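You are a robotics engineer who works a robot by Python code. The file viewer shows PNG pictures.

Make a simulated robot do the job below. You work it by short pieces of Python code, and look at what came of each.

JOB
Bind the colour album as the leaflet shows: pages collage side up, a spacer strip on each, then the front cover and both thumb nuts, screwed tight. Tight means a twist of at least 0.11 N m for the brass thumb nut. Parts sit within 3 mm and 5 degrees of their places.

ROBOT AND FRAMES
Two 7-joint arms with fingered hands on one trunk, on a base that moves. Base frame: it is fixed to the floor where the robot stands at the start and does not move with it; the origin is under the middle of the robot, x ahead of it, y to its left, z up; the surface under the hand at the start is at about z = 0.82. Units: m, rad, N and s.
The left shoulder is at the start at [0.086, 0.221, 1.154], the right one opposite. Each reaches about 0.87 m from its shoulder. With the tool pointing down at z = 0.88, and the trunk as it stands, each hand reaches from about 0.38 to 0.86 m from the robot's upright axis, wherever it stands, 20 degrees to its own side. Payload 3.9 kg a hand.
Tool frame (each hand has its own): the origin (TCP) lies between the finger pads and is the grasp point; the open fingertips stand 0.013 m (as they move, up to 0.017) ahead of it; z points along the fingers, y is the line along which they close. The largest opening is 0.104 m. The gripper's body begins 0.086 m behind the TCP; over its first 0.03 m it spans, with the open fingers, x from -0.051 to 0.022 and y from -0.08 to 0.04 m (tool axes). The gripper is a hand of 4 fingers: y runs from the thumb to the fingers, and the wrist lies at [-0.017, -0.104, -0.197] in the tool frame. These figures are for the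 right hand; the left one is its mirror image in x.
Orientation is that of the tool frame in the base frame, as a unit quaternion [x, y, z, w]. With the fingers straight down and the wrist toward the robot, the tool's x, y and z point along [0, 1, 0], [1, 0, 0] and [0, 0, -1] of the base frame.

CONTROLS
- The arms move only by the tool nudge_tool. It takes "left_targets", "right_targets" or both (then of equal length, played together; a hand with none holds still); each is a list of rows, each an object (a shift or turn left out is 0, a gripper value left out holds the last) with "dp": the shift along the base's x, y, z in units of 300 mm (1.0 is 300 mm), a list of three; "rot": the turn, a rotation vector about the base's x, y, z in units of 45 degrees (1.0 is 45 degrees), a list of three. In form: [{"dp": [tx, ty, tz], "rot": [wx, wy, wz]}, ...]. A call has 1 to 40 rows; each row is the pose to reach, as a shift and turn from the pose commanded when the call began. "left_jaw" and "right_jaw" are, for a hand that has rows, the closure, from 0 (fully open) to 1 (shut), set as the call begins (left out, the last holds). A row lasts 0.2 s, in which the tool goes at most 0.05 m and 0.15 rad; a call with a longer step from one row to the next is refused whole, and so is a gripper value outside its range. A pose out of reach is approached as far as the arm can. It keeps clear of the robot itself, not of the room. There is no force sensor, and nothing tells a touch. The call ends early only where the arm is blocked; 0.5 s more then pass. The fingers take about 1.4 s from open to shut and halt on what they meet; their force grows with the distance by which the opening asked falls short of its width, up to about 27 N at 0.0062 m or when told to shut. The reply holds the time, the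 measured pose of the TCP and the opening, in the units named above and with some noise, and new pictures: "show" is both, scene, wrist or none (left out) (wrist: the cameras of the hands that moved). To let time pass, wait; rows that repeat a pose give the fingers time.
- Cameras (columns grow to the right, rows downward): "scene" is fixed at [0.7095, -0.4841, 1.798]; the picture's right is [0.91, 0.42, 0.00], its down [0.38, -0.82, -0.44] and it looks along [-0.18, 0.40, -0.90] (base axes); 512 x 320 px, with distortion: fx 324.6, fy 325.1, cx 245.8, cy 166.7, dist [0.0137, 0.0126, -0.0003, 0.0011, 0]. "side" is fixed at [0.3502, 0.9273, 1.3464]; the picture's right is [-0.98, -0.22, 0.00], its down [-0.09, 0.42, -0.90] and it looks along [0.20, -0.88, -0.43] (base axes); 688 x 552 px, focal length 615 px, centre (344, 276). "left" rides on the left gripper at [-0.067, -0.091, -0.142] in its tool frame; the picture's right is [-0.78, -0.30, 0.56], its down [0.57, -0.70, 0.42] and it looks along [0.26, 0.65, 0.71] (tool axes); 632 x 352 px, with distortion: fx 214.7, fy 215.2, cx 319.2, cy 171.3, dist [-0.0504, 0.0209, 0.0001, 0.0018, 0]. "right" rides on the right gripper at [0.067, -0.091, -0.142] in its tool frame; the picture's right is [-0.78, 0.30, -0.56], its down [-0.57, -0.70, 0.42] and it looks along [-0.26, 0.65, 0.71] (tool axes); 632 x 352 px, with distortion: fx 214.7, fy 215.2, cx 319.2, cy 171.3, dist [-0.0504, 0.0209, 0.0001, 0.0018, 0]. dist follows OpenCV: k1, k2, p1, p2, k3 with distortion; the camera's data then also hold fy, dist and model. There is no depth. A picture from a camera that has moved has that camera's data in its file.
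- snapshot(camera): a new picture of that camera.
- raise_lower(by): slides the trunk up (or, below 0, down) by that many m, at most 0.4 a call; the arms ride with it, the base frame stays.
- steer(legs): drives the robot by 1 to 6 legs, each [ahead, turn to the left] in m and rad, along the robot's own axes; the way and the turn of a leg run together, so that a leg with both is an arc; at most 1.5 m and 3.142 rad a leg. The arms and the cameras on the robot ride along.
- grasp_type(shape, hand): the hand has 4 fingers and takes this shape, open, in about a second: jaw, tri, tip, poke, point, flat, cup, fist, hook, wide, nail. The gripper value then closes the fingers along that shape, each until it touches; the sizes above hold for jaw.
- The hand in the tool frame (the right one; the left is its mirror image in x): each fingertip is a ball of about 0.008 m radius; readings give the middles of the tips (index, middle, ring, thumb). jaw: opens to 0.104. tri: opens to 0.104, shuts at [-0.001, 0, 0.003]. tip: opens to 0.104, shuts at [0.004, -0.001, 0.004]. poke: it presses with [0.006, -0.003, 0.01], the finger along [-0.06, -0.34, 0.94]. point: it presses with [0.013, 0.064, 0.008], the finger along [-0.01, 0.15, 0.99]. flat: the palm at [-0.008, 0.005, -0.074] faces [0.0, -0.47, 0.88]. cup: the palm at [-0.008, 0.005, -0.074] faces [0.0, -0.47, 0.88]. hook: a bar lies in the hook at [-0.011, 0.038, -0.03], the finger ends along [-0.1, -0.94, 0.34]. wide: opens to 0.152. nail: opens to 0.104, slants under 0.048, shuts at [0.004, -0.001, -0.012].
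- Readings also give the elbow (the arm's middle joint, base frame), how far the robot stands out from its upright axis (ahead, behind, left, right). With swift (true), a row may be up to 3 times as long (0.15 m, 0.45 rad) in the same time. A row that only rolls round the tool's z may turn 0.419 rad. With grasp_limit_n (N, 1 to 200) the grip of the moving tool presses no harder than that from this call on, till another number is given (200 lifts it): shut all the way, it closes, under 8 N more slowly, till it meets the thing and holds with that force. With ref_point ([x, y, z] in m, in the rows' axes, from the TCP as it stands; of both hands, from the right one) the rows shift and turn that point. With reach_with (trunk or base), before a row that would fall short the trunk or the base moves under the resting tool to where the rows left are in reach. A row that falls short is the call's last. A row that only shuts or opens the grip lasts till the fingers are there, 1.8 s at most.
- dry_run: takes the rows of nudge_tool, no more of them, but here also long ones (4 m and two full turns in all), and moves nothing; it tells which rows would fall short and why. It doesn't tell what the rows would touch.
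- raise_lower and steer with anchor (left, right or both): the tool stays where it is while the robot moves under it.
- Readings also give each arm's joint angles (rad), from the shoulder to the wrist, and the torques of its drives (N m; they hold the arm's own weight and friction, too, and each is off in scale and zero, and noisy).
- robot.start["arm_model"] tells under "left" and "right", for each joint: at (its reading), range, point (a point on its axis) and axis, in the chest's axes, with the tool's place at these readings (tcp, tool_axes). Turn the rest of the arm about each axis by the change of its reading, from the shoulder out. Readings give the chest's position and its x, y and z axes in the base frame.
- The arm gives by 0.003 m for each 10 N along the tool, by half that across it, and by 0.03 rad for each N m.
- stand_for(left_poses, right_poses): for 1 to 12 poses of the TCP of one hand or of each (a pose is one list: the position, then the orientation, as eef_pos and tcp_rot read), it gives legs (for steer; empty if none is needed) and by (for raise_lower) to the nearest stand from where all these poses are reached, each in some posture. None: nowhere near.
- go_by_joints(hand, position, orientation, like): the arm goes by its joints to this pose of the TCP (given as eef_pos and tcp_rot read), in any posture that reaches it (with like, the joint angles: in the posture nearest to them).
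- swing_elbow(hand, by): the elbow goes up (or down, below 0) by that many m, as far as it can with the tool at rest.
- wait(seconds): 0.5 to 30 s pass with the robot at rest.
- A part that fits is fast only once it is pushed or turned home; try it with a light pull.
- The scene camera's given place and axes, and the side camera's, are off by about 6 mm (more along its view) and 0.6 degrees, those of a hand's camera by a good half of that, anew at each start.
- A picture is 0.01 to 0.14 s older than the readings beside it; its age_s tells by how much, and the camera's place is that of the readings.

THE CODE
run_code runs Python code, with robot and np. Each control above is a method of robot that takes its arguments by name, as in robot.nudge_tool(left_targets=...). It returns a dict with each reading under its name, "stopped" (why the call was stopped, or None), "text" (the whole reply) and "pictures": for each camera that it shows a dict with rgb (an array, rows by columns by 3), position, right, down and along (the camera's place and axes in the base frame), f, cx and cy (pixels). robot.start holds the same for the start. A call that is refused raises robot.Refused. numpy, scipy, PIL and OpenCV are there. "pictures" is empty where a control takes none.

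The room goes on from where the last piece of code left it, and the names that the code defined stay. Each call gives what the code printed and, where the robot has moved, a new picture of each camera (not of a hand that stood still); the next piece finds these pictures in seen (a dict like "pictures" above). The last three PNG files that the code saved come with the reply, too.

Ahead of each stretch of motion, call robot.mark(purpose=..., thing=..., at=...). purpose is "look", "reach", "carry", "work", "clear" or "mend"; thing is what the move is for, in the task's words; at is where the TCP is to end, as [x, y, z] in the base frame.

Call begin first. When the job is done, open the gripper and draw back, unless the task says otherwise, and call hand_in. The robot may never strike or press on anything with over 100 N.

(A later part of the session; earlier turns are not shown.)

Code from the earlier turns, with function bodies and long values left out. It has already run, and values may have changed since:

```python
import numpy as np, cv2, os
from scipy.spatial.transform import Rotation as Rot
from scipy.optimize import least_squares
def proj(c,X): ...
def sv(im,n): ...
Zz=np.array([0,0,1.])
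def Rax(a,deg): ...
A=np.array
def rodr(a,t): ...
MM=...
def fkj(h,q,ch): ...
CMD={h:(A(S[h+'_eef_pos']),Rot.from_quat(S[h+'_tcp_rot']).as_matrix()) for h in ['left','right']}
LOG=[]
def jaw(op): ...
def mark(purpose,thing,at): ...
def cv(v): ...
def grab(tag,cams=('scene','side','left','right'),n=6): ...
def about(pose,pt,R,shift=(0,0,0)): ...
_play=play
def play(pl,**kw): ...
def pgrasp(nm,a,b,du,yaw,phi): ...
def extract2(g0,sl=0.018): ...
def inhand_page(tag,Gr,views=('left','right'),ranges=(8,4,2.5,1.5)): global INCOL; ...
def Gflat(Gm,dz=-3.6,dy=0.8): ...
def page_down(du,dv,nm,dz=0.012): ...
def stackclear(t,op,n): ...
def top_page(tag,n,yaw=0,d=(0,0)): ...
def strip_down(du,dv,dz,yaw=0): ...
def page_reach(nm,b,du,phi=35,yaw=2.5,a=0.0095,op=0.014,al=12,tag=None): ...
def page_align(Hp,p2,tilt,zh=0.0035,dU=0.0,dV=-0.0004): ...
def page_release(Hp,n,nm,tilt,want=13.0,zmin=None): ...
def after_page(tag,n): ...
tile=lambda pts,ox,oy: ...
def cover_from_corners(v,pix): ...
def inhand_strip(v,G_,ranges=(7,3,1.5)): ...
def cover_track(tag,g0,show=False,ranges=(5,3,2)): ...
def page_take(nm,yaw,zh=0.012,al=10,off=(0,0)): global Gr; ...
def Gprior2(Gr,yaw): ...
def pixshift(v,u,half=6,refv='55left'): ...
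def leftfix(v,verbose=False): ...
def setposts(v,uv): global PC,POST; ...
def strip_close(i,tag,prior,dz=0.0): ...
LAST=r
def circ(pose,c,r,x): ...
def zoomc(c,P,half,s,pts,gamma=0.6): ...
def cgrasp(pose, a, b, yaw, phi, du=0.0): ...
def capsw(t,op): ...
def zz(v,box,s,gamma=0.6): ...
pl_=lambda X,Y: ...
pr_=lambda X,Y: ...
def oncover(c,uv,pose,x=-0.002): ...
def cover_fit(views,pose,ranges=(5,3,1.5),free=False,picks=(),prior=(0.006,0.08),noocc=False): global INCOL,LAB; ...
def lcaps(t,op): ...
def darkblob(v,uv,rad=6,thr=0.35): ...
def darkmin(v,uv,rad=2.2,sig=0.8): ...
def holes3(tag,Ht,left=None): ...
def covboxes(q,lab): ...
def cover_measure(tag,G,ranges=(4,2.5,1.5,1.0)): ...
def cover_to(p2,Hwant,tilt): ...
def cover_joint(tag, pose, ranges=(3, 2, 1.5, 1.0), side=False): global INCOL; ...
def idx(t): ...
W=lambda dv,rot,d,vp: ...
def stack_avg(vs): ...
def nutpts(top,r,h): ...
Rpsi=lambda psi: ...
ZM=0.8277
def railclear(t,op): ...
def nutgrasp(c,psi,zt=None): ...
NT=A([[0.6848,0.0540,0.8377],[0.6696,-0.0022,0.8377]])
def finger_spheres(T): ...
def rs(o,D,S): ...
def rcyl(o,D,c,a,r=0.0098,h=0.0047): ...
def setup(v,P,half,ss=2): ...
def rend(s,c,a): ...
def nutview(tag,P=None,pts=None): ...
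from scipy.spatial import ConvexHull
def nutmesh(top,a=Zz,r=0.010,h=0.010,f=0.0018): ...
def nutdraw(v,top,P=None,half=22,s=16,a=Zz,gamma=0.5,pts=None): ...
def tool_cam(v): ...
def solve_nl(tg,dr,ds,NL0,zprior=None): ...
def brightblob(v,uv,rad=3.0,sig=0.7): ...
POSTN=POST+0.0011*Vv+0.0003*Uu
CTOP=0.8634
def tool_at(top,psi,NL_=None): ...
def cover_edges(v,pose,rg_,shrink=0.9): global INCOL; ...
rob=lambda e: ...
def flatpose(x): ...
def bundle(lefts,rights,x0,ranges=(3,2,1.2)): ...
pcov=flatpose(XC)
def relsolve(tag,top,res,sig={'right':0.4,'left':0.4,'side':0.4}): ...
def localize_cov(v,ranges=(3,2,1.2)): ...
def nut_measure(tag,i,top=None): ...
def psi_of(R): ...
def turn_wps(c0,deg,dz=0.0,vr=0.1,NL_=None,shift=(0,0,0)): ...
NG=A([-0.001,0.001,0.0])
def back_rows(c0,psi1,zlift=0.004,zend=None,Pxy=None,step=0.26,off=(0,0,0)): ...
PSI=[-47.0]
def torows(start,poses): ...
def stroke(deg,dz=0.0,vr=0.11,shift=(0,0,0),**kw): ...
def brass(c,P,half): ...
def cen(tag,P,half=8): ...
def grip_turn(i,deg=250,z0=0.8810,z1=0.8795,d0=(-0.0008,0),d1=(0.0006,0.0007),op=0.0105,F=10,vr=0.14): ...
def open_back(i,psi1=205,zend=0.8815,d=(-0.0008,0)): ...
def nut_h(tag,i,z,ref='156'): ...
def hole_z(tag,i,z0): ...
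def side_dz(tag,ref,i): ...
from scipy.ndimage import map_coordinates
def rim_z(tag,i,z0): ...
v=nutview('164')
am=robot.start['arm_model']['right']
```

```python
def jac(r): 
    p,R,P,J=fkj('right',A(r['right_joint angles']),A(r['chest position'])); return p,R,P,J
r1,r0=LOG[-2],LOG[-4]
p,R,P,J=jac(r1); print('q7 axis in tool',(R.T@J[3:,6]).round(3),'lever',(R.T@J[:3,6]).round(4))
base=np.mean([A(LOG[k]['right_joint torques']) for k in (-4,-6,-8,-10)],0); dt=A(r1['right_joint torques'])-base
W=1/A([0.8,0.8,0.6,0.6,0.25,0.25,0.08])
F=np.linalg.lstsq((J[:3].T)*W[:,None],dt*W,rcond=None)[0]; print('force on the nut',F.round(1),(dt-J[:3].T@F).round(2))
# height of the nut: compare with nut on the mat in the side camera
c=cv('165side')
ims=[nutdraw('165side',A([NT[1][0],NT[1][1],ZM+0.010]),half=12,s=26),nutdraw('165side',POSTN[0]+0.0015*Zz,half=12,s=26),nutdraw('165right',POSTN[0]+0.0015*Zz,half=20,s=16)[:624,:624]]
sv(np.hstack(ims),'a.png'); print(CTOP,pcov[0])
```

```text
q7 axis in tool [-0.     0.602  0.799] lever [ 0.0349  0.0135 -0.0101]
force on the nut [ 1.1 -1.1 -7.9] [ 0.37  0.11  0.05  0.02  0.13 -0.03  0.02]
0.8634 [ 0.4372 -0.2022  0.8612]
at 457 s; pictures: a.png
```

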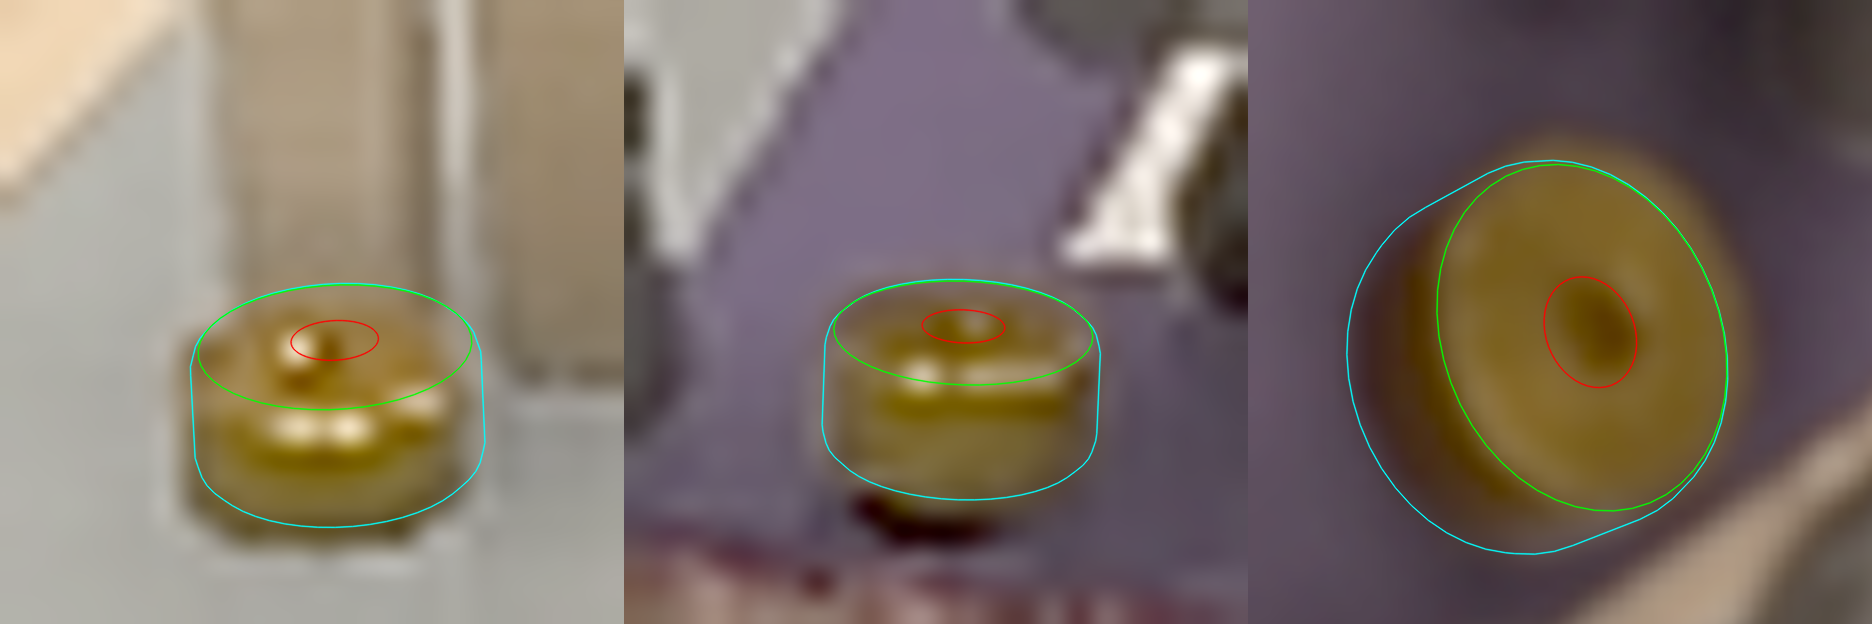

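```python
R=CMD['right'][1]; Pv=A([POSTN[0][0]-0.0010,POSTN[0][1]+0.0010,0.8765]); c0=(Pv-R@NG,R)
mark('work','brass thumb nut',c0[0])
play({'right':[c0,c0,c0,c0]},rjaw=jaw(0.0105),grasp_limit_n=10)
print(A(LAST['right_fingertips'])[[0,1,3]].tolist(),LAST['right_joint torques'])
grab('166',('right','side'),8); sv(nutview('166'),'a.png')
```

```text
right t=458.3 p [ 0.4808 -0.1312  0.8752] err mm [ 1.4  0.1 -1.3] mrad [ 1.  2. -5.] open 0.0114 q [ 1.31  0.66 -1.58  1.53  1.84 -1.71 -2.52] chz 1.2569 
[[0.0083, 0.0099, 0.0031], [-0.0105, 0.0099, 0.003], [0.0009, -0.0098, 0.0013]] [19.01, 4.39, 5.76, 0.94, -0.17, -0.46, 0.01]
at 458 s; pictures: scene, right, side, a.png
```

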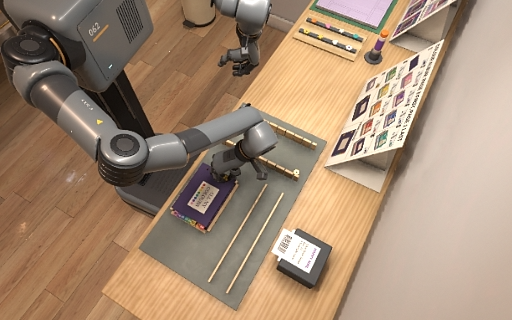

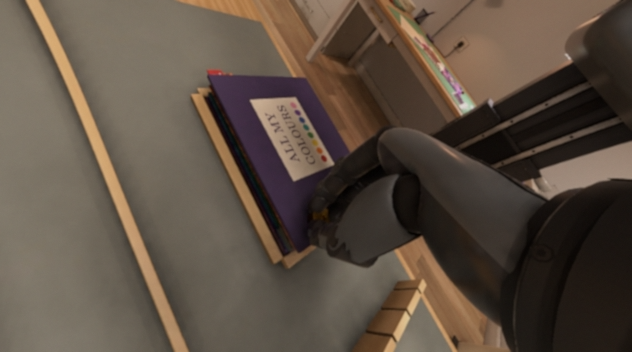

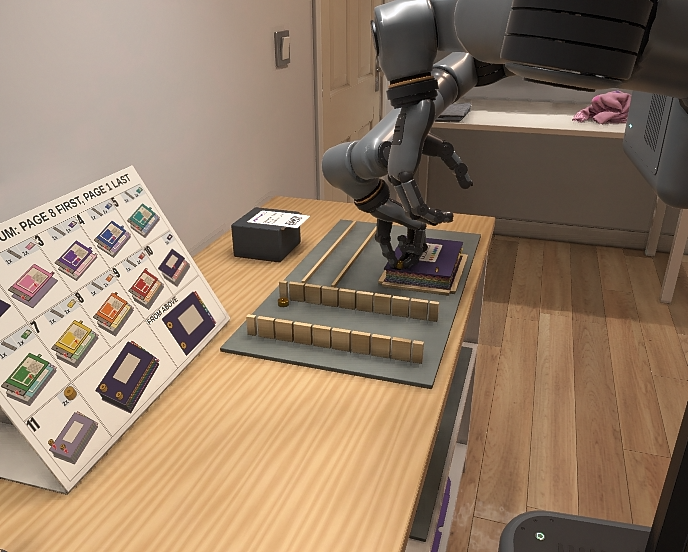

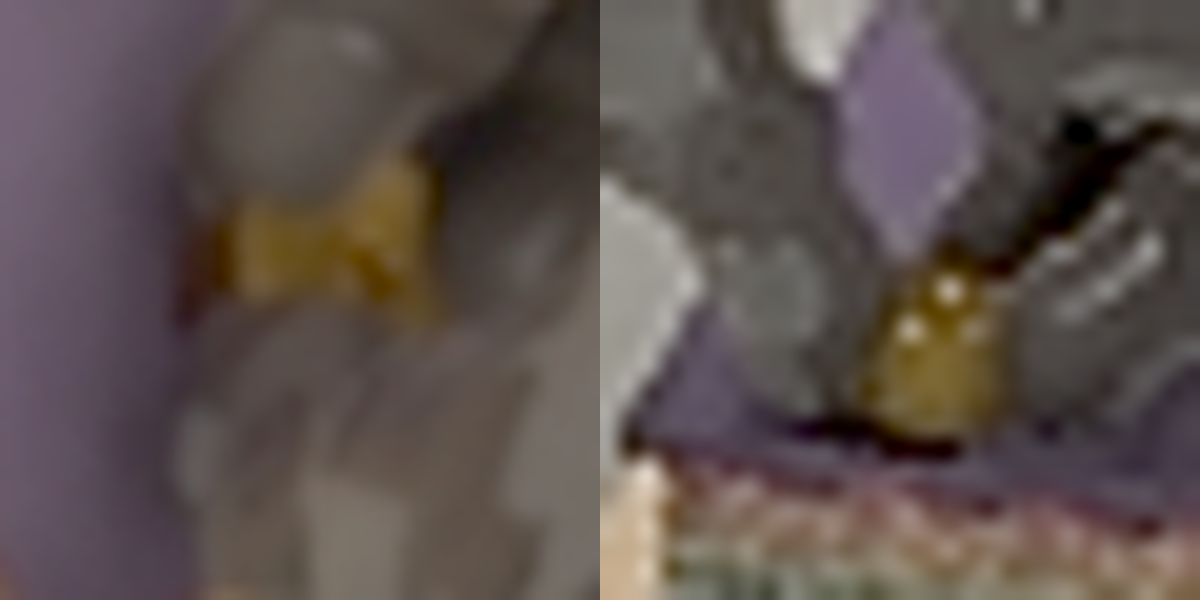

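```python
def rd():
    r=LAST; print('psi',PSI[0],A(r['right_fingertips'])[[0,1,3]].tolist(),r['right_joint torques'])
stroke(110,dz=0.0,vr=0.12,shift=(0.0008,-0.0004,0))
grab('167',('right','side','left'),8); sv(nutview('167'),'a.png')
```

```text
right t=462.4 p [ 0.4782 -0.1331  0.8767] err mm [ 0.2 -0.7  0.2] mrad [-0.  2. -4.] open 0.0084 q [ 1.18  1.17 -1.54  1.89  2.04 -0.73 -1.1 ] chz 1.2557 
psi 98 [[0.0076, 0.0112, 0.0042], [-0.0114, 0.0116, 0.0044], [0.0006, -0.0138, 0.0024]] [15.62, 4.31, 5.69, 0.81, -0.05, 0.44, -0.05]
at 463 s; pictures: scene, right, side, a.png
```

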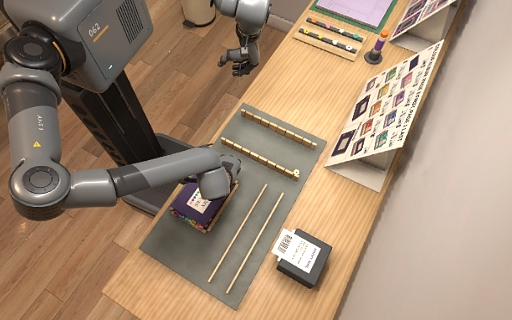

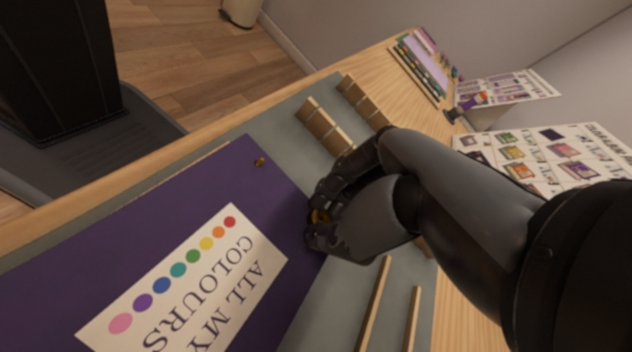

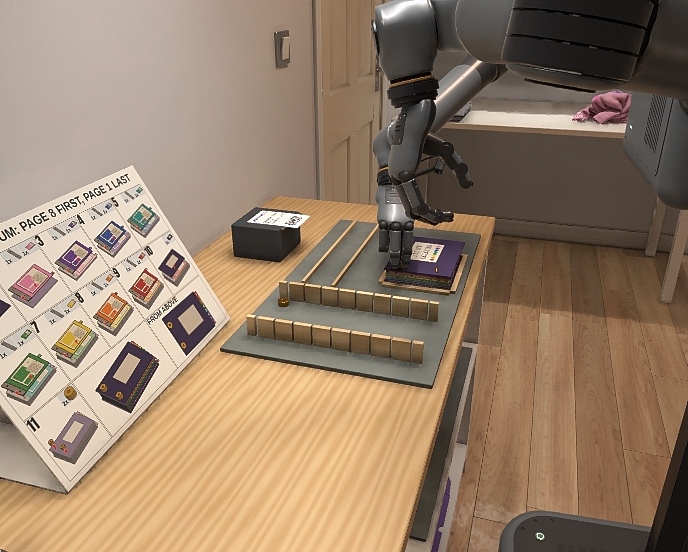

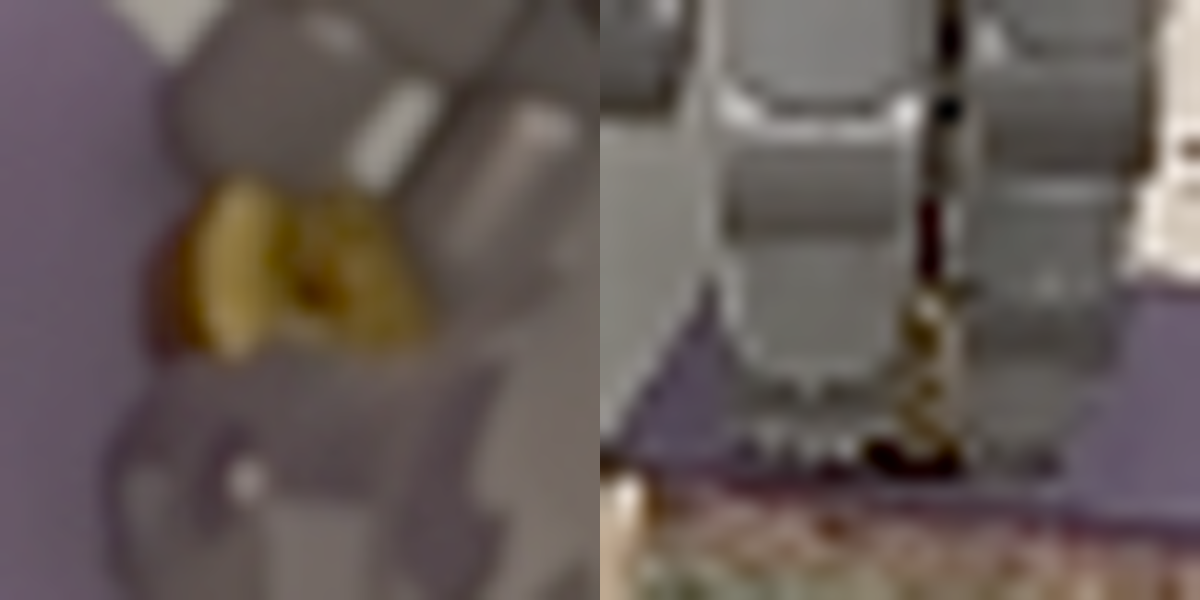

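```python
stroke(136,dz=-0.0003,vr=0.13,shift=(0.0006,-0.0003,0))
grab('168',('right','side'),8); v=nutview('168')
open_back(0,psi1=208,zend=0.8800,d=(-0.0010,0.0008)); nut_h('169',0,0.0022,'165'); print(rim_z('169',0,0.0022),side_dz('169','151',0))
sv(v,'b.png')
```

```text
right t=467.2 p [ 0.4772 -0.1309  0.8771] err mm [-2.1 -0.7  0.9] mrad [ 1. -2. -7.] open 0.0097 q [ 0.61  0.81 -1.24  2.1   0.24 -1.76  2.  ] chz 1.2574 
psi -38 [[0.0079, 0.0134, 0.0035], [-0.0113, 0.0123, 0.0032], [0.0006, -0.0138, 0.0024]] [13.49, 3.82, 5.17, 3.64, -1.4, -0.28, 0.0]
right t=474.9 p [ 0.4798 -0.1313  0.879 ] err mm [ 0.4  0.2 -1. ] mrad [ 3.  1. -0.] open 0.0395 q [ 1.35  0.67 -1.62  1.55  1.88 -1.68 -2.53] chz 1.2548 
(111, 0.09, [-0.7, 0.2, -1.5, -0.3, -0.6, 0.9])
nut in tool [-0.7  2.3  5.8]
(2.65, 0.51, 1.7, 21) [-0.11  1.68]
at 475 s; pictures: scene, right, side, a.png, b.png
```

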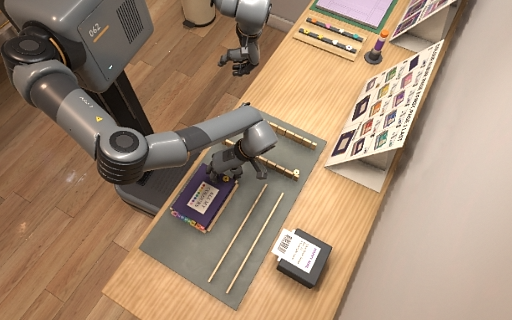

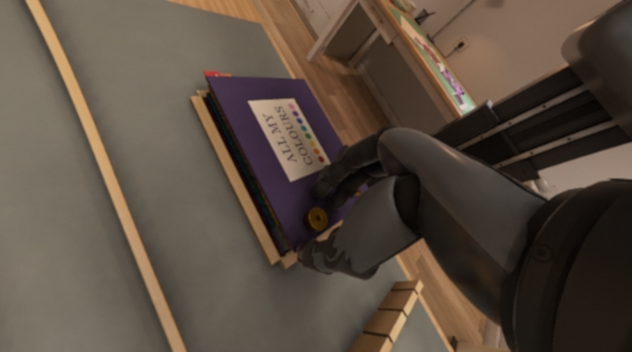

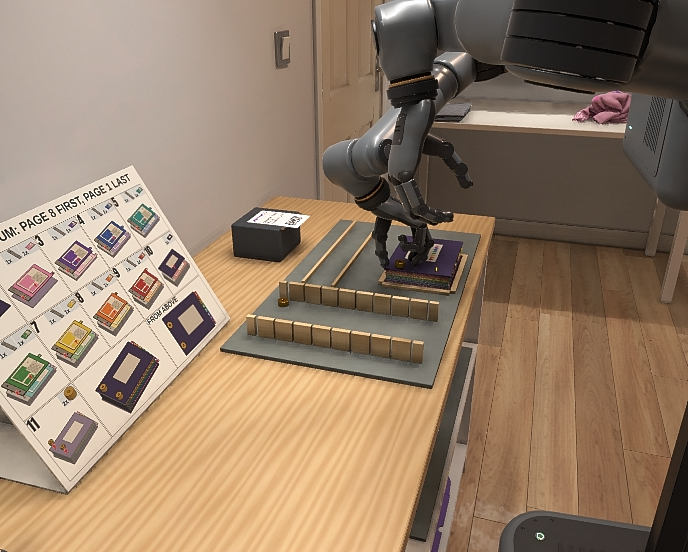

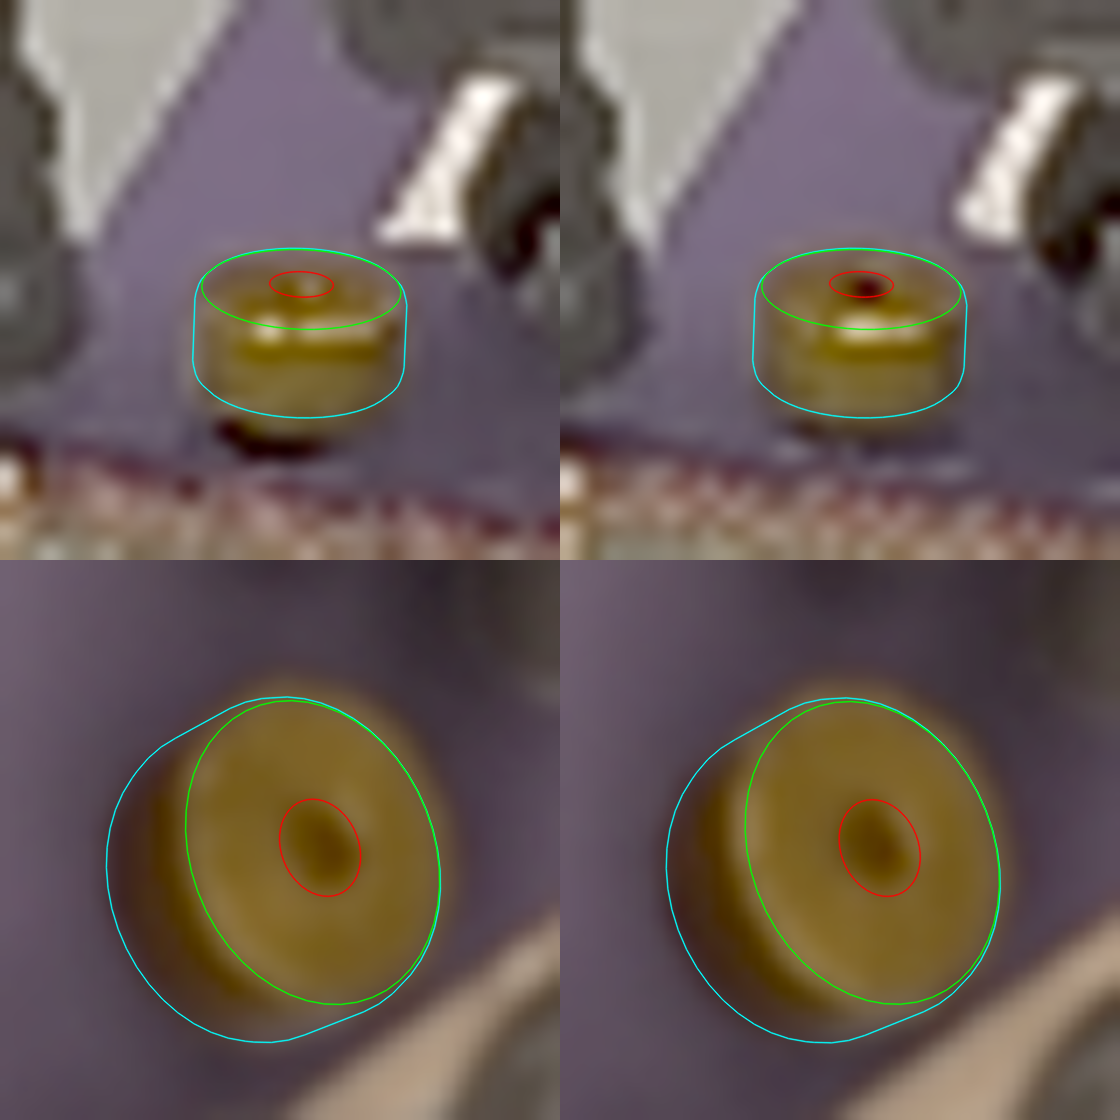

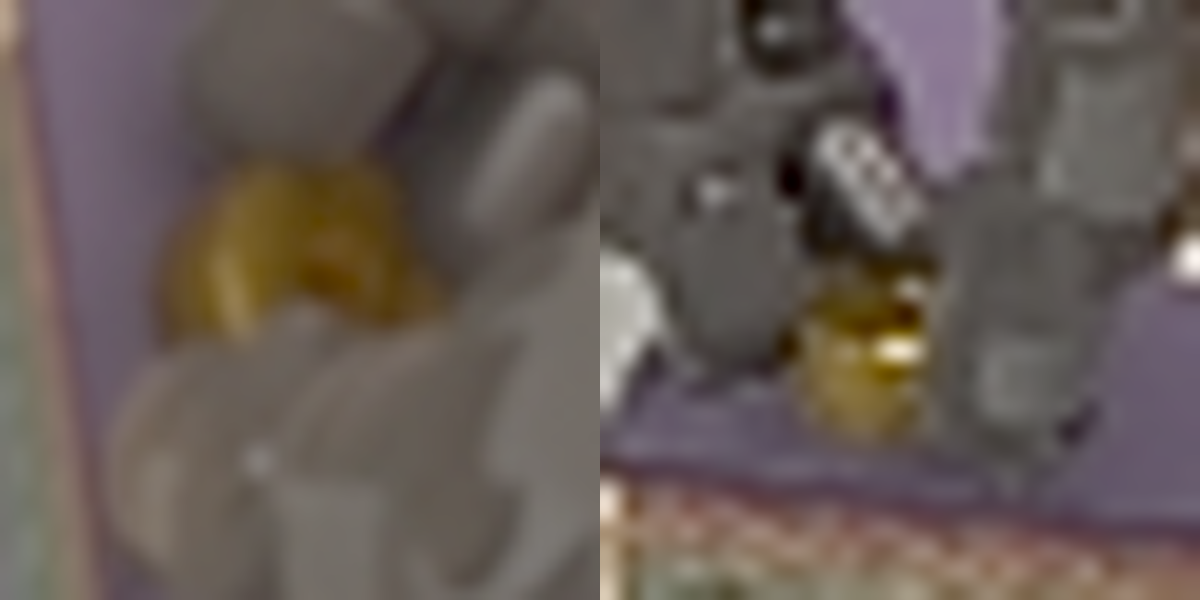

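```python
print(len(LOG))
def linkRs(h,q):
    m=MM[h]; R=np.eye(3); Rs=[]; Ax=[]
    for i in range(7):
        Ax.append(R@m['a'][i]); R=R@rodr(m['a'][i],q[i]-m['at'][i]); Rs.append(R)
    return A(Ax),Rs
def gfeat(q,i):
    Ax,Rs=linkRs('right',q); w=np.cross(Zz,Ax[i])
    return np.concatenate([w@Rs[k] for k in range(i,7)])
Q=A([r['right_joint angles'] for r in LOG]); T=A([r['right_joint torques'] for r in LOG]); TT=A([r['t'] for r in LOG])
dQ=np.zeros_like(Q); 
for k in range(1,len(Q)):
    d=Q[k]-Q[k-1]; dQ[k]=np.where(np.abs(d)>0.012,np.sign(d),dQ[k-1])
from scipy.optimize import least_squares
GM={}
for i in range(7):
    X=A([np.r_[gfeat(q,i),1,dq[i]] for q,dq in zip(Q,dQ)]); y=T[:,i]; w=np.ones(len(y))
    for it in range(8):
        th=np.linalg.solve((X*w[:,None]).T@X+1e-4*np.eye(X.shape[1]),(X*w[:,None]).T@y); e=y-X@th; s=1.48*np.median(np.abs(e)); w=1/(1+(e/(2*s))**2)
    GM[i]=th; print(i+1,'sigma',round(s,3),'bias',th[-2].round(3),'friction',th[-1].round(3))
# noise alone: readings with the right arm at rest
same=[k for k in range(1,len(Q)) if np.abs(Q[k]-Q[k-1]).max()<0.004]
print(len(same),(1.48*np.median(np.abs(T[same]-T[A(same)-1]),0)/np.sqrt(2)).round(3))
```

```text
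203
1 sigma 0.498 bias 0.733 friction -0.058
2 sigma 0.417 bias 0.266 friction 0.035
3 sigma 0.231 bias -1.88 friction 0.045
4 sigma 0.274 bias 0.116 friction -0.052
5 sigma 0.081 bias -0.055 friction 0.0
6 sigma 0.071 bias 0.055 friction -0.003
7 sigma 0.039 bias -0.055 friction -0.003
38 [0.508 0.382 0.199 0.22  0.073 0.058 0.031]
at 475 s; pictures: none, as the robot has not moved
```

```python
SG=A([0.5,0.39,0.21,0.23,0.074,0.06,0.032]); SM=A([0.12,0.12,0.08,0.08,0.025,0.025,0.012])
def gres(r):
    q=A(r['right_joint angles']); return A(r['right_joint torques'])-A([np.r_[gfeat(q,i),1,0]@GM[i] for i in range(7)])
def wrench(rs,Pn,sm=0.025):
    rs=rs if isinstance(rs,list) else [rs]
    e=np.mean([gres(r) for r in rs],0); p,R,P,J=jac(rs[-1]); Jn=np.r_[np.cross(J[3:].T,Pn-P).T,J[3:]]
    sg=np.sqrt(SG**2/len(rs)+SM**2); Aw=np.r_[Jn.T/sg[:,None],np.diag([1/30,1/30,1/30,1/sm,1/sm,1/2])]
    C=np.linalg.inv(Aw.T@Aw); x=C@Aw.T@np.r_[e/sg,np.zeros(6)]
    return x,np.sqrt(np.diag(C))
for r in LOG[-21:]:
    x,s=wrench(r,A([*r['right_eef_pos'][:2],0.871])); R=Rot.from_quat(r['right_tcp_rot']).as_matrix()
    print(r['t'],'psi',round(np.degrees(np.arctan2(R[1,1],R[0,1]))),'op',r['right_opening'],'F',x[:3].round(1),'Mz',x[5].round(3),'+-',s[5].round(3))
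```

```text
367.4 psi -47 op 0.0122 F [ 1.6 -0.9 -6.4] Mz -0.058 +- 0.044
368.9 psi -47 op 0.031 F [-0.3 -0.   0.1] Mz 0.041 +- 0.044
373.8 psi -155 op 0.0422 F [-0.3 -0.1  1. ] Mz -0.041 +- 0.043
374.8 psi -155 op 0.0143 F [-0.   0.3  0.1] Mz 0.024 +- 0.043
381.6 psi 25 op 0.0122 F [0.1 1.5 0.3] Mz 0.004 +- 0.042
384.7 psi -45 op 0.0123 F [ 2.4  0.8 -1.7] Mz -0.068 +- 0.045
390.5 psi -155 op 0.0415 F [-0.  -0.2  0. ] Mz -0.058 +- 0.042
398.0 psi -45 op 0.0116 F [ 0.4 -0.1 -0.6] Mz 0.04 +- 0.044
403.7 psi -155 op 0.0395 F [-0.3 -0.3 -0.4] Mz -0.045 +- 0.043
411.7 psi -45 op 0.0129 F [ 1.5  2.1 -2.6] Mz -0.124 +- 0.045
417.4 psi -155 op 0.0388 F [-0.4 -0.2 -0.7] Mz -0.043 +- 0.042
424.9 psi -45 op 0.0117 F [ 0.9 -1.2  0.2] Mz 0.042 +- 0.045
430.6 psi -155 op 0.0409 F [-0.3  0.1  0.1] Mz 0.0 +- 0.042
437.8 psi -43 op 0.0123 F [ 2.7  0.7 -1.2] Mz -0.084 +- 0.045
443.5 psi -155 op 0.0398 F [ 0.  -0.   0.1] Mz -0.027 +- 0.042
451.6 psi -40 op 0.0104 F [ 0.9  0.1 -8.2] Mz -0.103 +- 0.045
457.0 psi -152 op 0.0397 F [-0.1  0.1  1.4] Mz -0.068 +- 0.042
458.3 psi -152 op 0.0114 F [-0.7  0.3 -0.2] Mz -0.052 +- 0.042
462.4 psi 98 op 0.0084 F [ 0.6  1.2 -3.3] Mz -0.037 +- 0.043
467.2 psi -38 op 0.0097 F [ 0.9 -0.8 -1.1] Mz -0.012 +- 0.044
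474.9 psi -152 op 0.0395 F [ 0.1 -0.3 -0.5] Mz -0.049 +- 0.042
at 475 s; pictures: none, as the robot has not moved
```

```python
for r in LOG[-40:]:
    x,s=wrench(r,A([*r['right_eef_pos'][:2],r['right_eef_pos'][2]-0.008])); R=Rot.from_quat(r['right_tcp_rot']).as_matrix(); tp=A(r['right_fingertips'])[[0,1,3]]*1e3
    print(r['t'],'psi',round(np.degrees(np.arctan2(R[1,1],R[0,1]))),r['right_eef_pos'],r['right_shape'],'op',round(r['right_opening']*1e3,1),'gap',round((tp[0,1]+tp[1,1])/2-tp[2,1]-16,1),tp.round(1).tolist(),'F',x[:3].round(1))
print([k for k in LAST.keys()])
```

```text
334.1 psi -84 [0.4292, -0.2712, 0.9058] tri op 0.0 gap -0.8 [[7.3, 6.5, 4.2], [-10.4, 6.3, 3.5], [-0.1, -8.8, 1.7]] F [0.  0.1 0.6]
335.0 psi -84 [0.4277, -0.2721, 0.9052] tri op 0.0 gap -0.2 [[7.3, 6.5, 4.2], [-11.6, 6.4, 3.7], [0.4, -9.3, 2.2]] F [-0.6  0.6  0.1]
336.6 psi -84 [0.4287, -0.2711, 0.897] tri op 0.0 gap -7.6 [[6.7, 5.4, 4.1], [-10.5, 4.1, 3.3], [0.2, -3.6, 1.0]] F [ 0.3  0.4 -0.2]
337.9 psi -75 [0.4303, -0.27, 0.9002] tri op 0.0 gap -8.4 [[6.7, 5.4, 4.1], [-11.1, 2.7, 3.3], [0.2, -3.6, 1.0]] F [-0.4 -0.2  1.2]
339.8 psi -59 [0.4269, -0.2708, 0.8973] tri op 0.0 gap -8.8 [[7.3, 5.2, 4.4], [-11.1, 2.7, 3.3], [1.8, -3.2, 1.4]] F [ 0.2  0.4 -0.7]
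341.2 psi -59 [0.4272, -0.2708, 0.8969] tri op 11.4 gap 12.4 [[8.6, 15.1, 3.8], [-11.0, 13.6, 2.8], [0.1, -14.0, 3.1]] F [-0.  -0.1  0.6]
344.2 psi -72 [0.4226, -0.324, 0.8953] tri op 11.2 gap 11.9 [[7.6, 14.1, 3.3], [-11.0, 13.6, 2.8], [0.1, -14.0, 3.1]] F [-0.3  0.  -0.2]
348.5 psi 20 [0.6832, 0.0555, 0.8562] tri op 28.8 gap 30.1 [[8.5, 23.6, 3.7], [-11.5, 23.6, 4.7], [0.0, -22.5, 3.0]] F [-0.2  0.2  0.7]
349.7 psi 20 [0.6812, 0.0544, 0.8422] tri op 29.1 gap 32.2 [[8.5, 23.6, 3.7], [-11.5, 23.6, 4.7], [0.2, -24.6, 2.7]] F [ 1.2  0.9 -4.7]
350.7 psi 20 [0.6831, 0.0544, 0.8426] tri op 8.4 gap 14.6 [[8.1, 10.5, 4.2], [-10.9, 12.3, 4.0], [0.4, -19.2, 3.3]] F [ 0.4  0.3 -3.3]
351.8 psi 20 [0.6829, 0.0536, 0.8504] tri op 1.4 gap 5.1 [[7.3, 5.1, 3.0], [-11.5, 10.3, 5.0], [-0.8, -13.4, 2.6]] F [-0.8 -0.6  1.3]
352.9 psi 20 [0.6821, 0.0546, 0.8438] tri op 1.4 gap 5.1 [[7.3, 5.1, 3.0], [-11.5, 10.3, 5.0], [-0.8, -13.4, 2.6]] F [-0.2  0.1  0.3]
354.3 psi 20 [0.6821, 0.0547, 0.8441] tri op 14.2 gap 15.0 [[7.9, 14.5, 3.4], [-11.4, 15.0, 4.6], [0.6, -16.3, 3.5]] F [-0.6 -0.2  0.6]
355.1 psi 20 [0.6823, 0.0547, 0.842] tri op 13.4 gap 14.4 [[7.9, 14.5, 3.4], [-11.4, 15.0, 4.6], [-0.5, -15.6, 3.4]] F [ 0.7  0.2 -0.9]
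356.1 psi 20 [0.6825, 0.0545, 0.8418] tri op 11.9 gap 12.5 [[8.3, 10.3, 3.5], [-11.4, 15.0, 4.6], [-0.1, -15.8, 2.9]] F [-0.4  0.  -0.2]
357.3 psi 20 [0.6824, 0.0553, 0.8538] tri op 11.9 gap 13.4 [[8.2, 12.2, 4.5], [-11.4, 15.0, 4.6], [-0.1, -15.8, 2.9]] F [-0.2 -0.3  0.6]
361.1 psi 28 [0.4751, -0.1281, 0.8903] tri op 11.5 gap 11.6 [[8.1, 10.2, 3.5], [-11.3, 13.3, 3.7], [-0.1, -15.8, 2.9]] F [ 0.7  0.5 -0.9]
361.8 psi 28 [0.4762, -0.1266, 0.8877] tri op 11.5 gap 11.6 [[8.1, 10.2, 3.5], [-11.3, 13.3, 3.7], [-0.1, -15.8, 2.9]] F [ 0.5 -0.1 -0. ]
363.5 psi 28 [0.4749, -0.1272, 0.8836] tri op 11.6 gap 7.5 [[8.0, 10.4, 3.0], [-11.5, 12.4, 2.5], [-0.1, -12.1, 1.9]] F [ 0.3  1.2 -6.5]
367.4 psi -47 [0.4824, -0.1273, 0.8832] tri op 12.2 gap 7.9 [[8.0, 9.9, 2.9], [-11.2, 13.7, 3.7], [-0.1, -12.1, 1.9]] F [ 1.6 -1.  -6.4]
368.9 psi -47 [0.4824, -0.1292, 0.8792] tri op 31.0 gap 31.4 [[9.2, 23.5, 4.3], [-11.1, 23.4, 4.2], [0.0, -23.9, 2.7]] F [-0.3 -0.   0.1]
373.8 psi -155 [0.4816, -0.1334, 0.8818] tri op 42.2 gap 43.4 [[7.9, 29.5, 4.1], [-11.2, 29.3, 4.4], [-0.2, -30.0, 4.0]] F [-0.4 -0.1  1. ]
374.8 psi -155 [0.4786, -0.1304, 0.8787] tri op 14.3 gap 13.6 [[8.1, 14.7, 4.5], [-10.4, 12.2, 3.4], [-0.3, -16.2, 3.2]] F [-0.   0.3  0.1]
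381.6 psi 25 [0.4768, -0.1319, 0.8804] tri op 12.2 gap 12.6 [[8.2, 13.7, 3.9], [-11.6, 11.1, 3.3], [0.1, -16.2, 3.0]] F [0.1 1.5 0.3]
384.7 psi -45 [0.4782, -0.1305, 0.8788] tri op 12.3 gap 12.4 [[8.3, 13.2, 3.1], [-11.4, 11.3, 3.3], [0.1, -16.2, 3.0]] F [ 2.4  0.8 -1.7]
390.5 psi -155 [0.482, -0.1317, 0.88] tri op 41.5 gap 41.6 [[9.3, 28.0, 4.0], [-11.0, 28.4, 3.6], [-0.1, -29.4, 3.4]] F [-0.  -0.2  0. ]
398.0 psi -45 [0.4786, -0.129, 0.8794] tri op 11.6 gap 11.9 [[8.1, 12.8, 3.9], [-11.0, 13.3, 4.3], [-0.5, -14.8, 1.9]] F [ 0.4 -0.1 -0.6]
403.7 psi -155 [0.4797, -0.1333, 0.8798] tri op 39.5 gap 39.8 [[9.0, 27.8, 4.4], [-11.0, 27.5, 4.1], [0.2, -28.1, 3.5]] F [-0.3 -0.3 -0.4]
411.7 psi -45 [0.4787, -0.1303, 0.8791] tri op 12.9 gap 9.9 [[8.3, 11.1, 4.0], [-10.7, 10.6, 3.3], [0.9, -15.0, 2.8]] F [ 1.5  2.1 -2.6]
417.4 psi -155 [0.4799, -0.1309, 0.8815] tri op 38.8 gap 39.4 [[8.5, 27.4, 3.6], [-11.2, 27.4, 4.1], [1.1, -28.0, 3.0]] F [-0.4 -0.2 -0.7]
424.9 psi -45 [0.4784, -0.1297, 0.8767] tri op 11.7 gap 11.5 [[7.8, 12.7, 4.0], [-11.2, 11.5, 3.0], [0.4, -15.4, 2.5]] F [ 0.9 -1.2  0.2]
430.6 psi -155 [0.4776, -0.1338, 0.8797] tri op 40.9 gap 40.6 [[9.1, 27.3, 4.2], [-10.4, 28.0, 3.0], [-0.3, -29.0, 2.6]] F [-0.3  0.1  0.1]
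437.8 psi -43 [0.4784, -0.1288, 0.8782] tri op 12.3 gap 10.9 [[7.6, 13.1, 4.6], [-11.2, 11.9, 3.2], [0.8, -14.4, 2.6]] F [ 2.7  0.7 -1.2]
443.5 psi -155 [0.4796, -0.1319, 0.8786] tri op 39.8 gap 40.2 [[8.6, 26.8, 4.0], [-11.2, 27.3, 4.6], [-0.1, -29.2, 3.2]] F [ 0.  -0.   0.1]
451.6 psi -40 [0.4806, -0.1302, 0.883] tri op 10.4 gap 2.1 [[9.0, 9.1, 2.6], [-10.6, 10.7, 3.1], [-3.0, -8.2, 1.2]] F [ 0.9  0.1 -8.1]
457.0 psi -152 [0.4798, -0.1316, 0.8785] tri op 39.7 gap 42.1 [[9.3, 28.6, 4.9], [-11.2, 28.6, 4.2], [-0.1, -29.5, 2.6]] F [-0.1  0.1  1.4]
458.3 psi -152 [0.4808, -0.1312, 0.8752] tri op 11.4 gap 3.7 [[8.3, 9.9, 3.1], [-10.5, 9.9, 3.0], [0.9, -9.8, 1.3]] F [-0.7  0.3 -0.2]
462.4 psi 98 [0.4782, -0.1331, 0.8767] tri op 8.4 gap 9.2 [[7.6, 11.2, 4.2], [-11.4, 11.6, 4.4], [0.6, -13.8, 2.4]] F [ 0.6  1.2 -3.3]
467.2 psi -38 [0.4772, -0.1309, 0.8771] tri op 9.7 gap 10.6 [[7.9, 13.4, 3.5], [-11.3, 12.3, 3.2], [0.6, -13.8, 2.4]] F [ 0.9 -0.7 -1.1]
474.9 psi -152 [0.4798, -0.1313, 0.879] tri op 39.5 gap 40.8 [[8.9, 28.4, 3.5], [-11.3, 28.1, 4.0], [-0.5, -28.5, 2.0]] F [ 0.1 -0.3 -0.5]
['stopped', 'text', 't', 'left_eef_pos', 'left_tcp_rot', 'left_opening', 'left_shape', 'left_fingertips', 'left_joint angles', 'left_joint torques', 'left_elbow', 'right_eef_pos', 'right_tcp_rot', 'right_opening', 'right_shape', 'right_fingertips', 'right_joint angles', 'right_joint torques', 'right_elbow', "right joints allow a turn about the tool's z of", 'trunk travel left (down, up)', 'robot x, y, heading', 'stands out', 'chest position', 'chest axes', 'pictures']
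at 475 s; pictures: none, as the robot has not moved
```

```python
def report(n=0):
    rs=[LAST]
    for k in range(n): rs.append(robot.wait(seconds=0.5))
    Pn=A([*LAST['right_eef_pos'][:2],0.870])
    for r in rs:
        x,s=wrench(r,Pn); tp=A(r['right_fingertips'])[[0,1,3]]*1e3
        print(r['t'],'z',r['right_eef_pos'][2],'op',round(r['right_opening']*1e3,1),tp.round(1).tolist(),'F',x[:3].round(1),'Mz',x[5].round(3))
    if n: x,s=wrench(rs,Pn); print('mean F',x[:3].round(1),'Mz',x[5].round(3),'+-',s[5].round(3))
R=CMD['right'][1]; Pv=A([POSTN[0][0]-0.0012,POSTN[0][1]+0.0008,0.8745]); c0=(Pv-R@NG,R)
mark('work','brass thumb nut',c0[0])
rows=[c0]*4+[about(c0,Pv,Rax(Zz,-35*k/6),np.zeros(3)) for k in range(1,7)]
play({'right':rows},rjaw=jaw(0.007),grasp_limit_n=16); PSI[0]-=35
report(3)
grab('170',('right','side'),8); sv(nutview('170'),'a.png')
```

```text
right t=477.4 p [ 0.4784 -0.1329  0.8784] err mm [-0.3 -0.7  3.9] mrad [ 1. -1.  3.] open 0.0082 q [ 1.28  0.77 -1.52  1.49  2.05 -1.54 -2.14] chz 1.2575 
477.4 z 0.8784 op 8.2 [[8.6, 10.9, 3.2], [-11.2, 5.6, 0.6], [-1.0, -4.4, -0.3]] F [ -2.    0.  -15.7] Mz -0.059
477.9 z 0.8793 op 7.8 [[8.5, 9.9, 3.4], [-11.2, 5.6, 0.6], [-0.7, -4.6, -0.7]] F [ -1.2   0.2 -15.1] Mz -0.017
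478.4 z 0.8812 op 7.5 [[7.7, 9.2, 3.0], [-10.6, 7.3, 1.9], [-0.3, -6.1, 1.1]] F [  1.    0.1 -15. ] Mz -0.004
478.9 z 0.8809 op 9.2 [[7.7, 9.2, 3.0], [-11.4, 8.6, 2.0], [-0.3, -6.1, 1.1]] F [  0.7   0.  -15.5] Mz -0.031
mean F [ -0.3   0.1 -15.4] Mz -0.027 +- 0.026
at 479 s; pictures: scene, right, side, a.png
```

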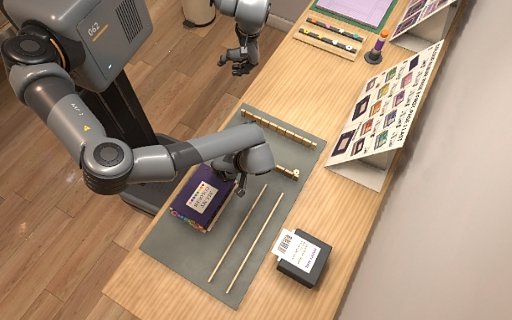

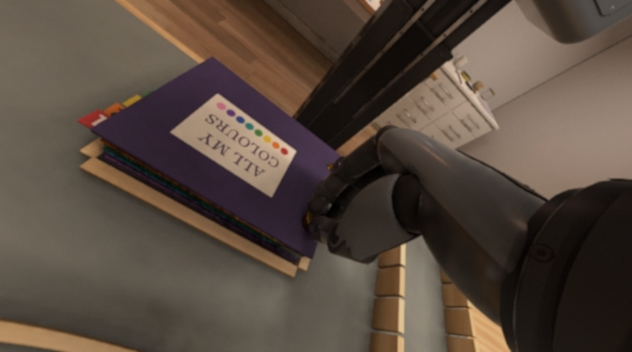

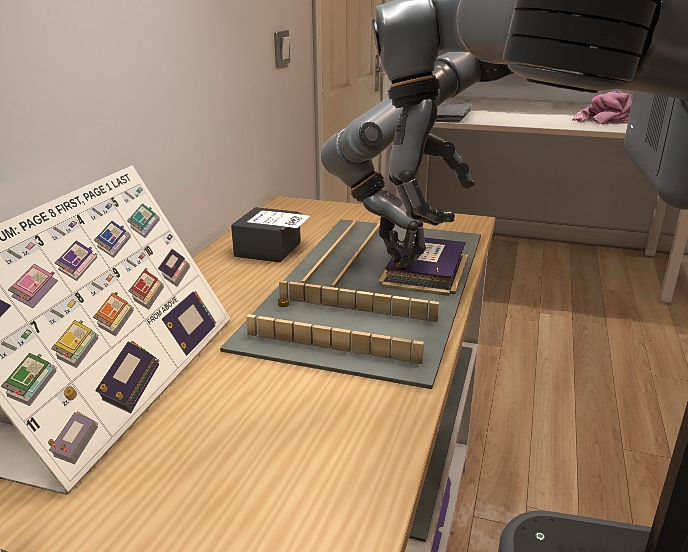

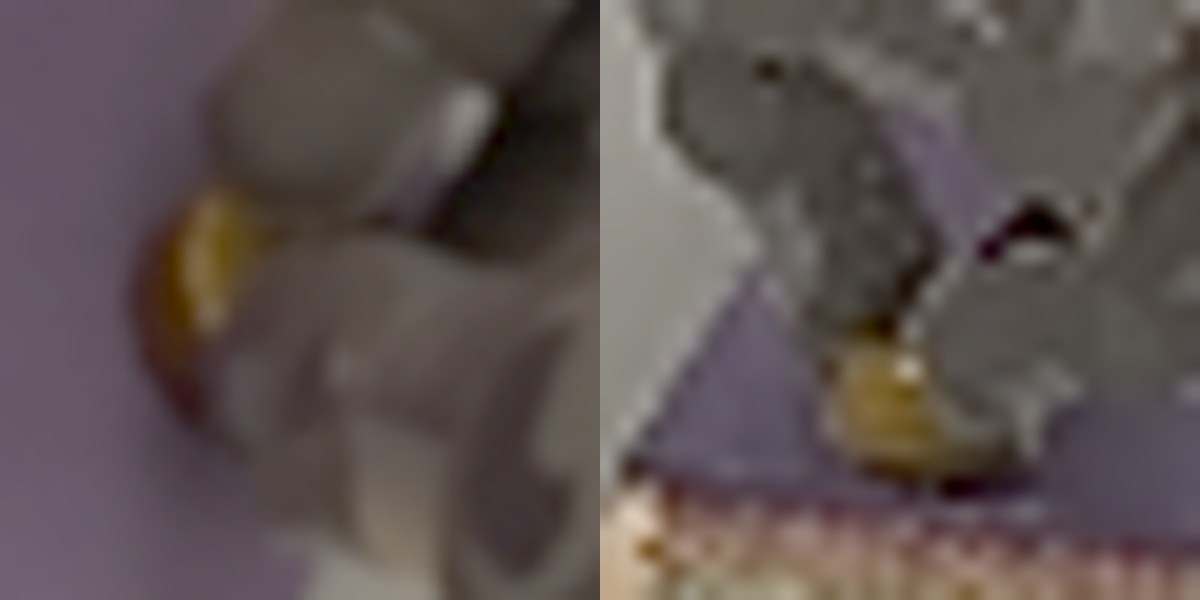

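```python
stroke(60,dz=0.0,vr=0.13,shift=(0.0005,-0.0003,0))
report(2)
grab('171',('right','side'),8); sv(nutview('171'),'a.png')
```

```text
right t=481.4 p [ 0.4783 -0.1301  0.8806] err mm [0.5 2.6 6.1] mrad [ 0. -2.  1.] open 0.0069 q [ 1.22  1.09 -1.53  1.77  2.16 -0.92 -1.39] chz 1.2574 
psi 113 [[0.0069, 0.0072, 0.0036], [-0.0117, 0.0103, 0.0035], [-0.0042, -0.0074, 0.001]] [11.46, 4.84, 1.03, -0.04, -0.81, -0.02, -0.05]
481.4 z 0.8806 op 6.9 [[6.9, 7.2, 3.6], [-11.7, 10.3, 3.5], [-4.2, -7.4, 1.0]] F [  0.2  -1.1 -14.9] Mz -0.135
481.9 z 0.8803 op 7.0 [[8.0, 8.4, 2.7], [-10.7, 9.4, 3.1], [-4.2, -7.4, 1.0]] F [ -1.9  -0.8 -14.1] Mz -0.104
482.4 z 0.88 op 8.9 [[8.0, 8.4, 2.7], [-10.7, 10.3, 3.6], [-4.2, -7.4, 1.0]] F [ -1.4  -1.4 -15.2] Mz -0.175
mean F [ -1.1  -1.1 -14.7] Mz -0.141 +- 0.028
at 482 s; pictures: scene, right, side, a.png
```

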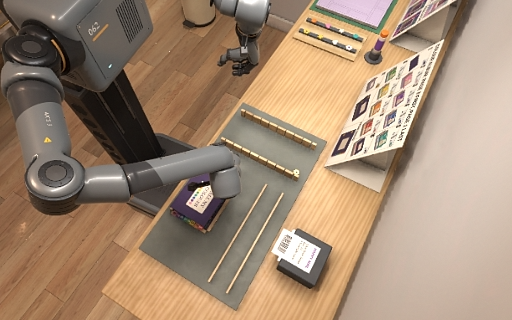

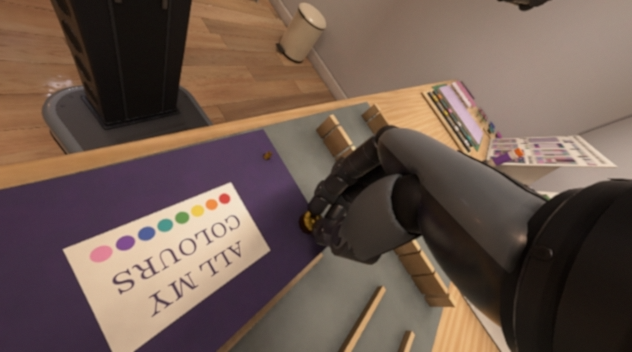

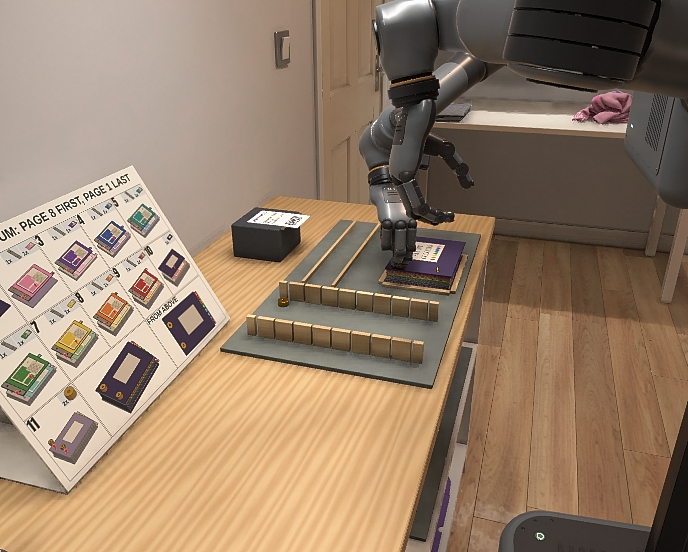

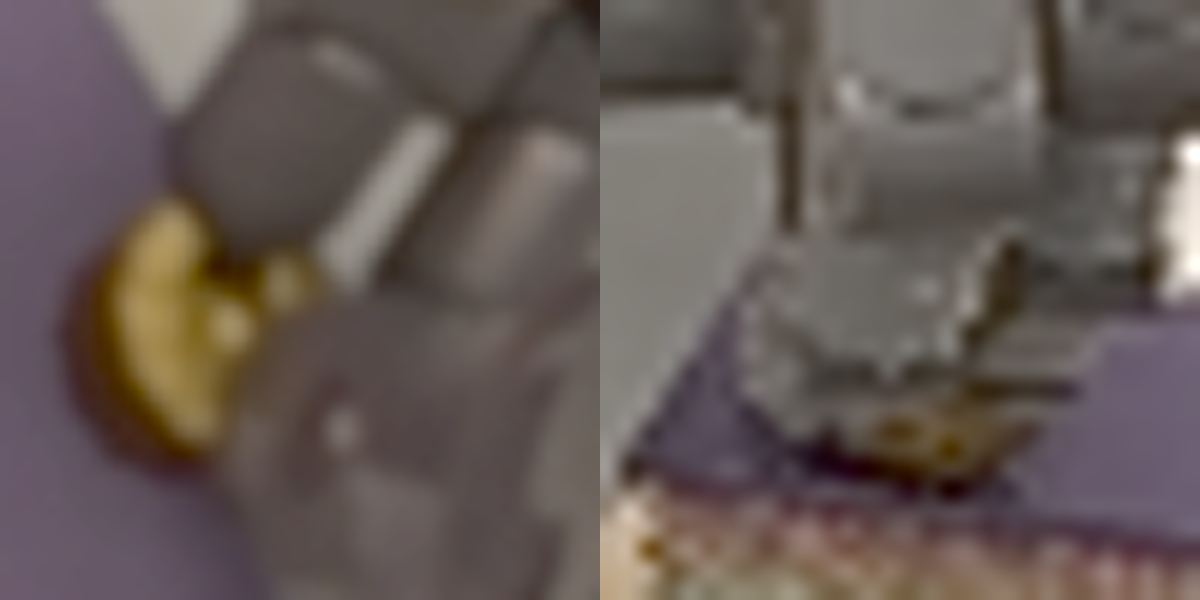

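```python
c0=CMD['right']; Pc=c0[0]+c0[1]@NG
rows=[about(c0,Pc,Rax(Zz,-7*k),A([0.0002,-0.0006,-0.005])*min(k/4,1)) for k in range(1,11)]
mark('work','brass thumb nut',rows[-1][0])
r=_play({'right':rows}); PSI[0]-=70
report(3)
grab('172',('right','side'),8); sv(nutview('172'),'a.png')
```

```text
right t=484.9 p [ 0.4822 -0.13    0.8802] err mm [ 5.   1.9 10.7] mrad [  6. -16.   8.] open 0.0056 q [ 0.87  1.29 -1.51  2.16  0.52 -0.52  0.83] chz 1.2572 
484.9 z 0.8802 op 5.6 [[7.2, 4.4, 0.3], [-11.4, 10.4, 3.8], [-9.6, -4.2, 0.1]] F [-11.   -0.1 -20.6] Mz -0.174
485.4 z 0.8803 op 6.0 [[6.8, 4.1, 1.1], [-11.1, 10.3, 4.4], [-8.3, -5.1, -0.7]] F [-10.6   0.5 -21.2] Mz -0.198
485.9 z 0.8786 op 6.1 [[7.8, 12.6, 4.0], [-11.2, 11.4, 3.1], [-7.8, -3.2, -0.9]] F [ -9.7   5.6 -20. ] Mz -0.219
486.4 z 0.8786 op 5.6 [[7.7, 11.5, 4.6], [-11.2, 11.4, 3.1], [-7.8, -3.2, -0.9]] F [-10.8   5.3 -19.2] Mz -0.195
mean F [-10.5   2.9 -20.2] Mz -0.228 +- 0.028
at 486 s; pictures: scene, right, side, a.png
```

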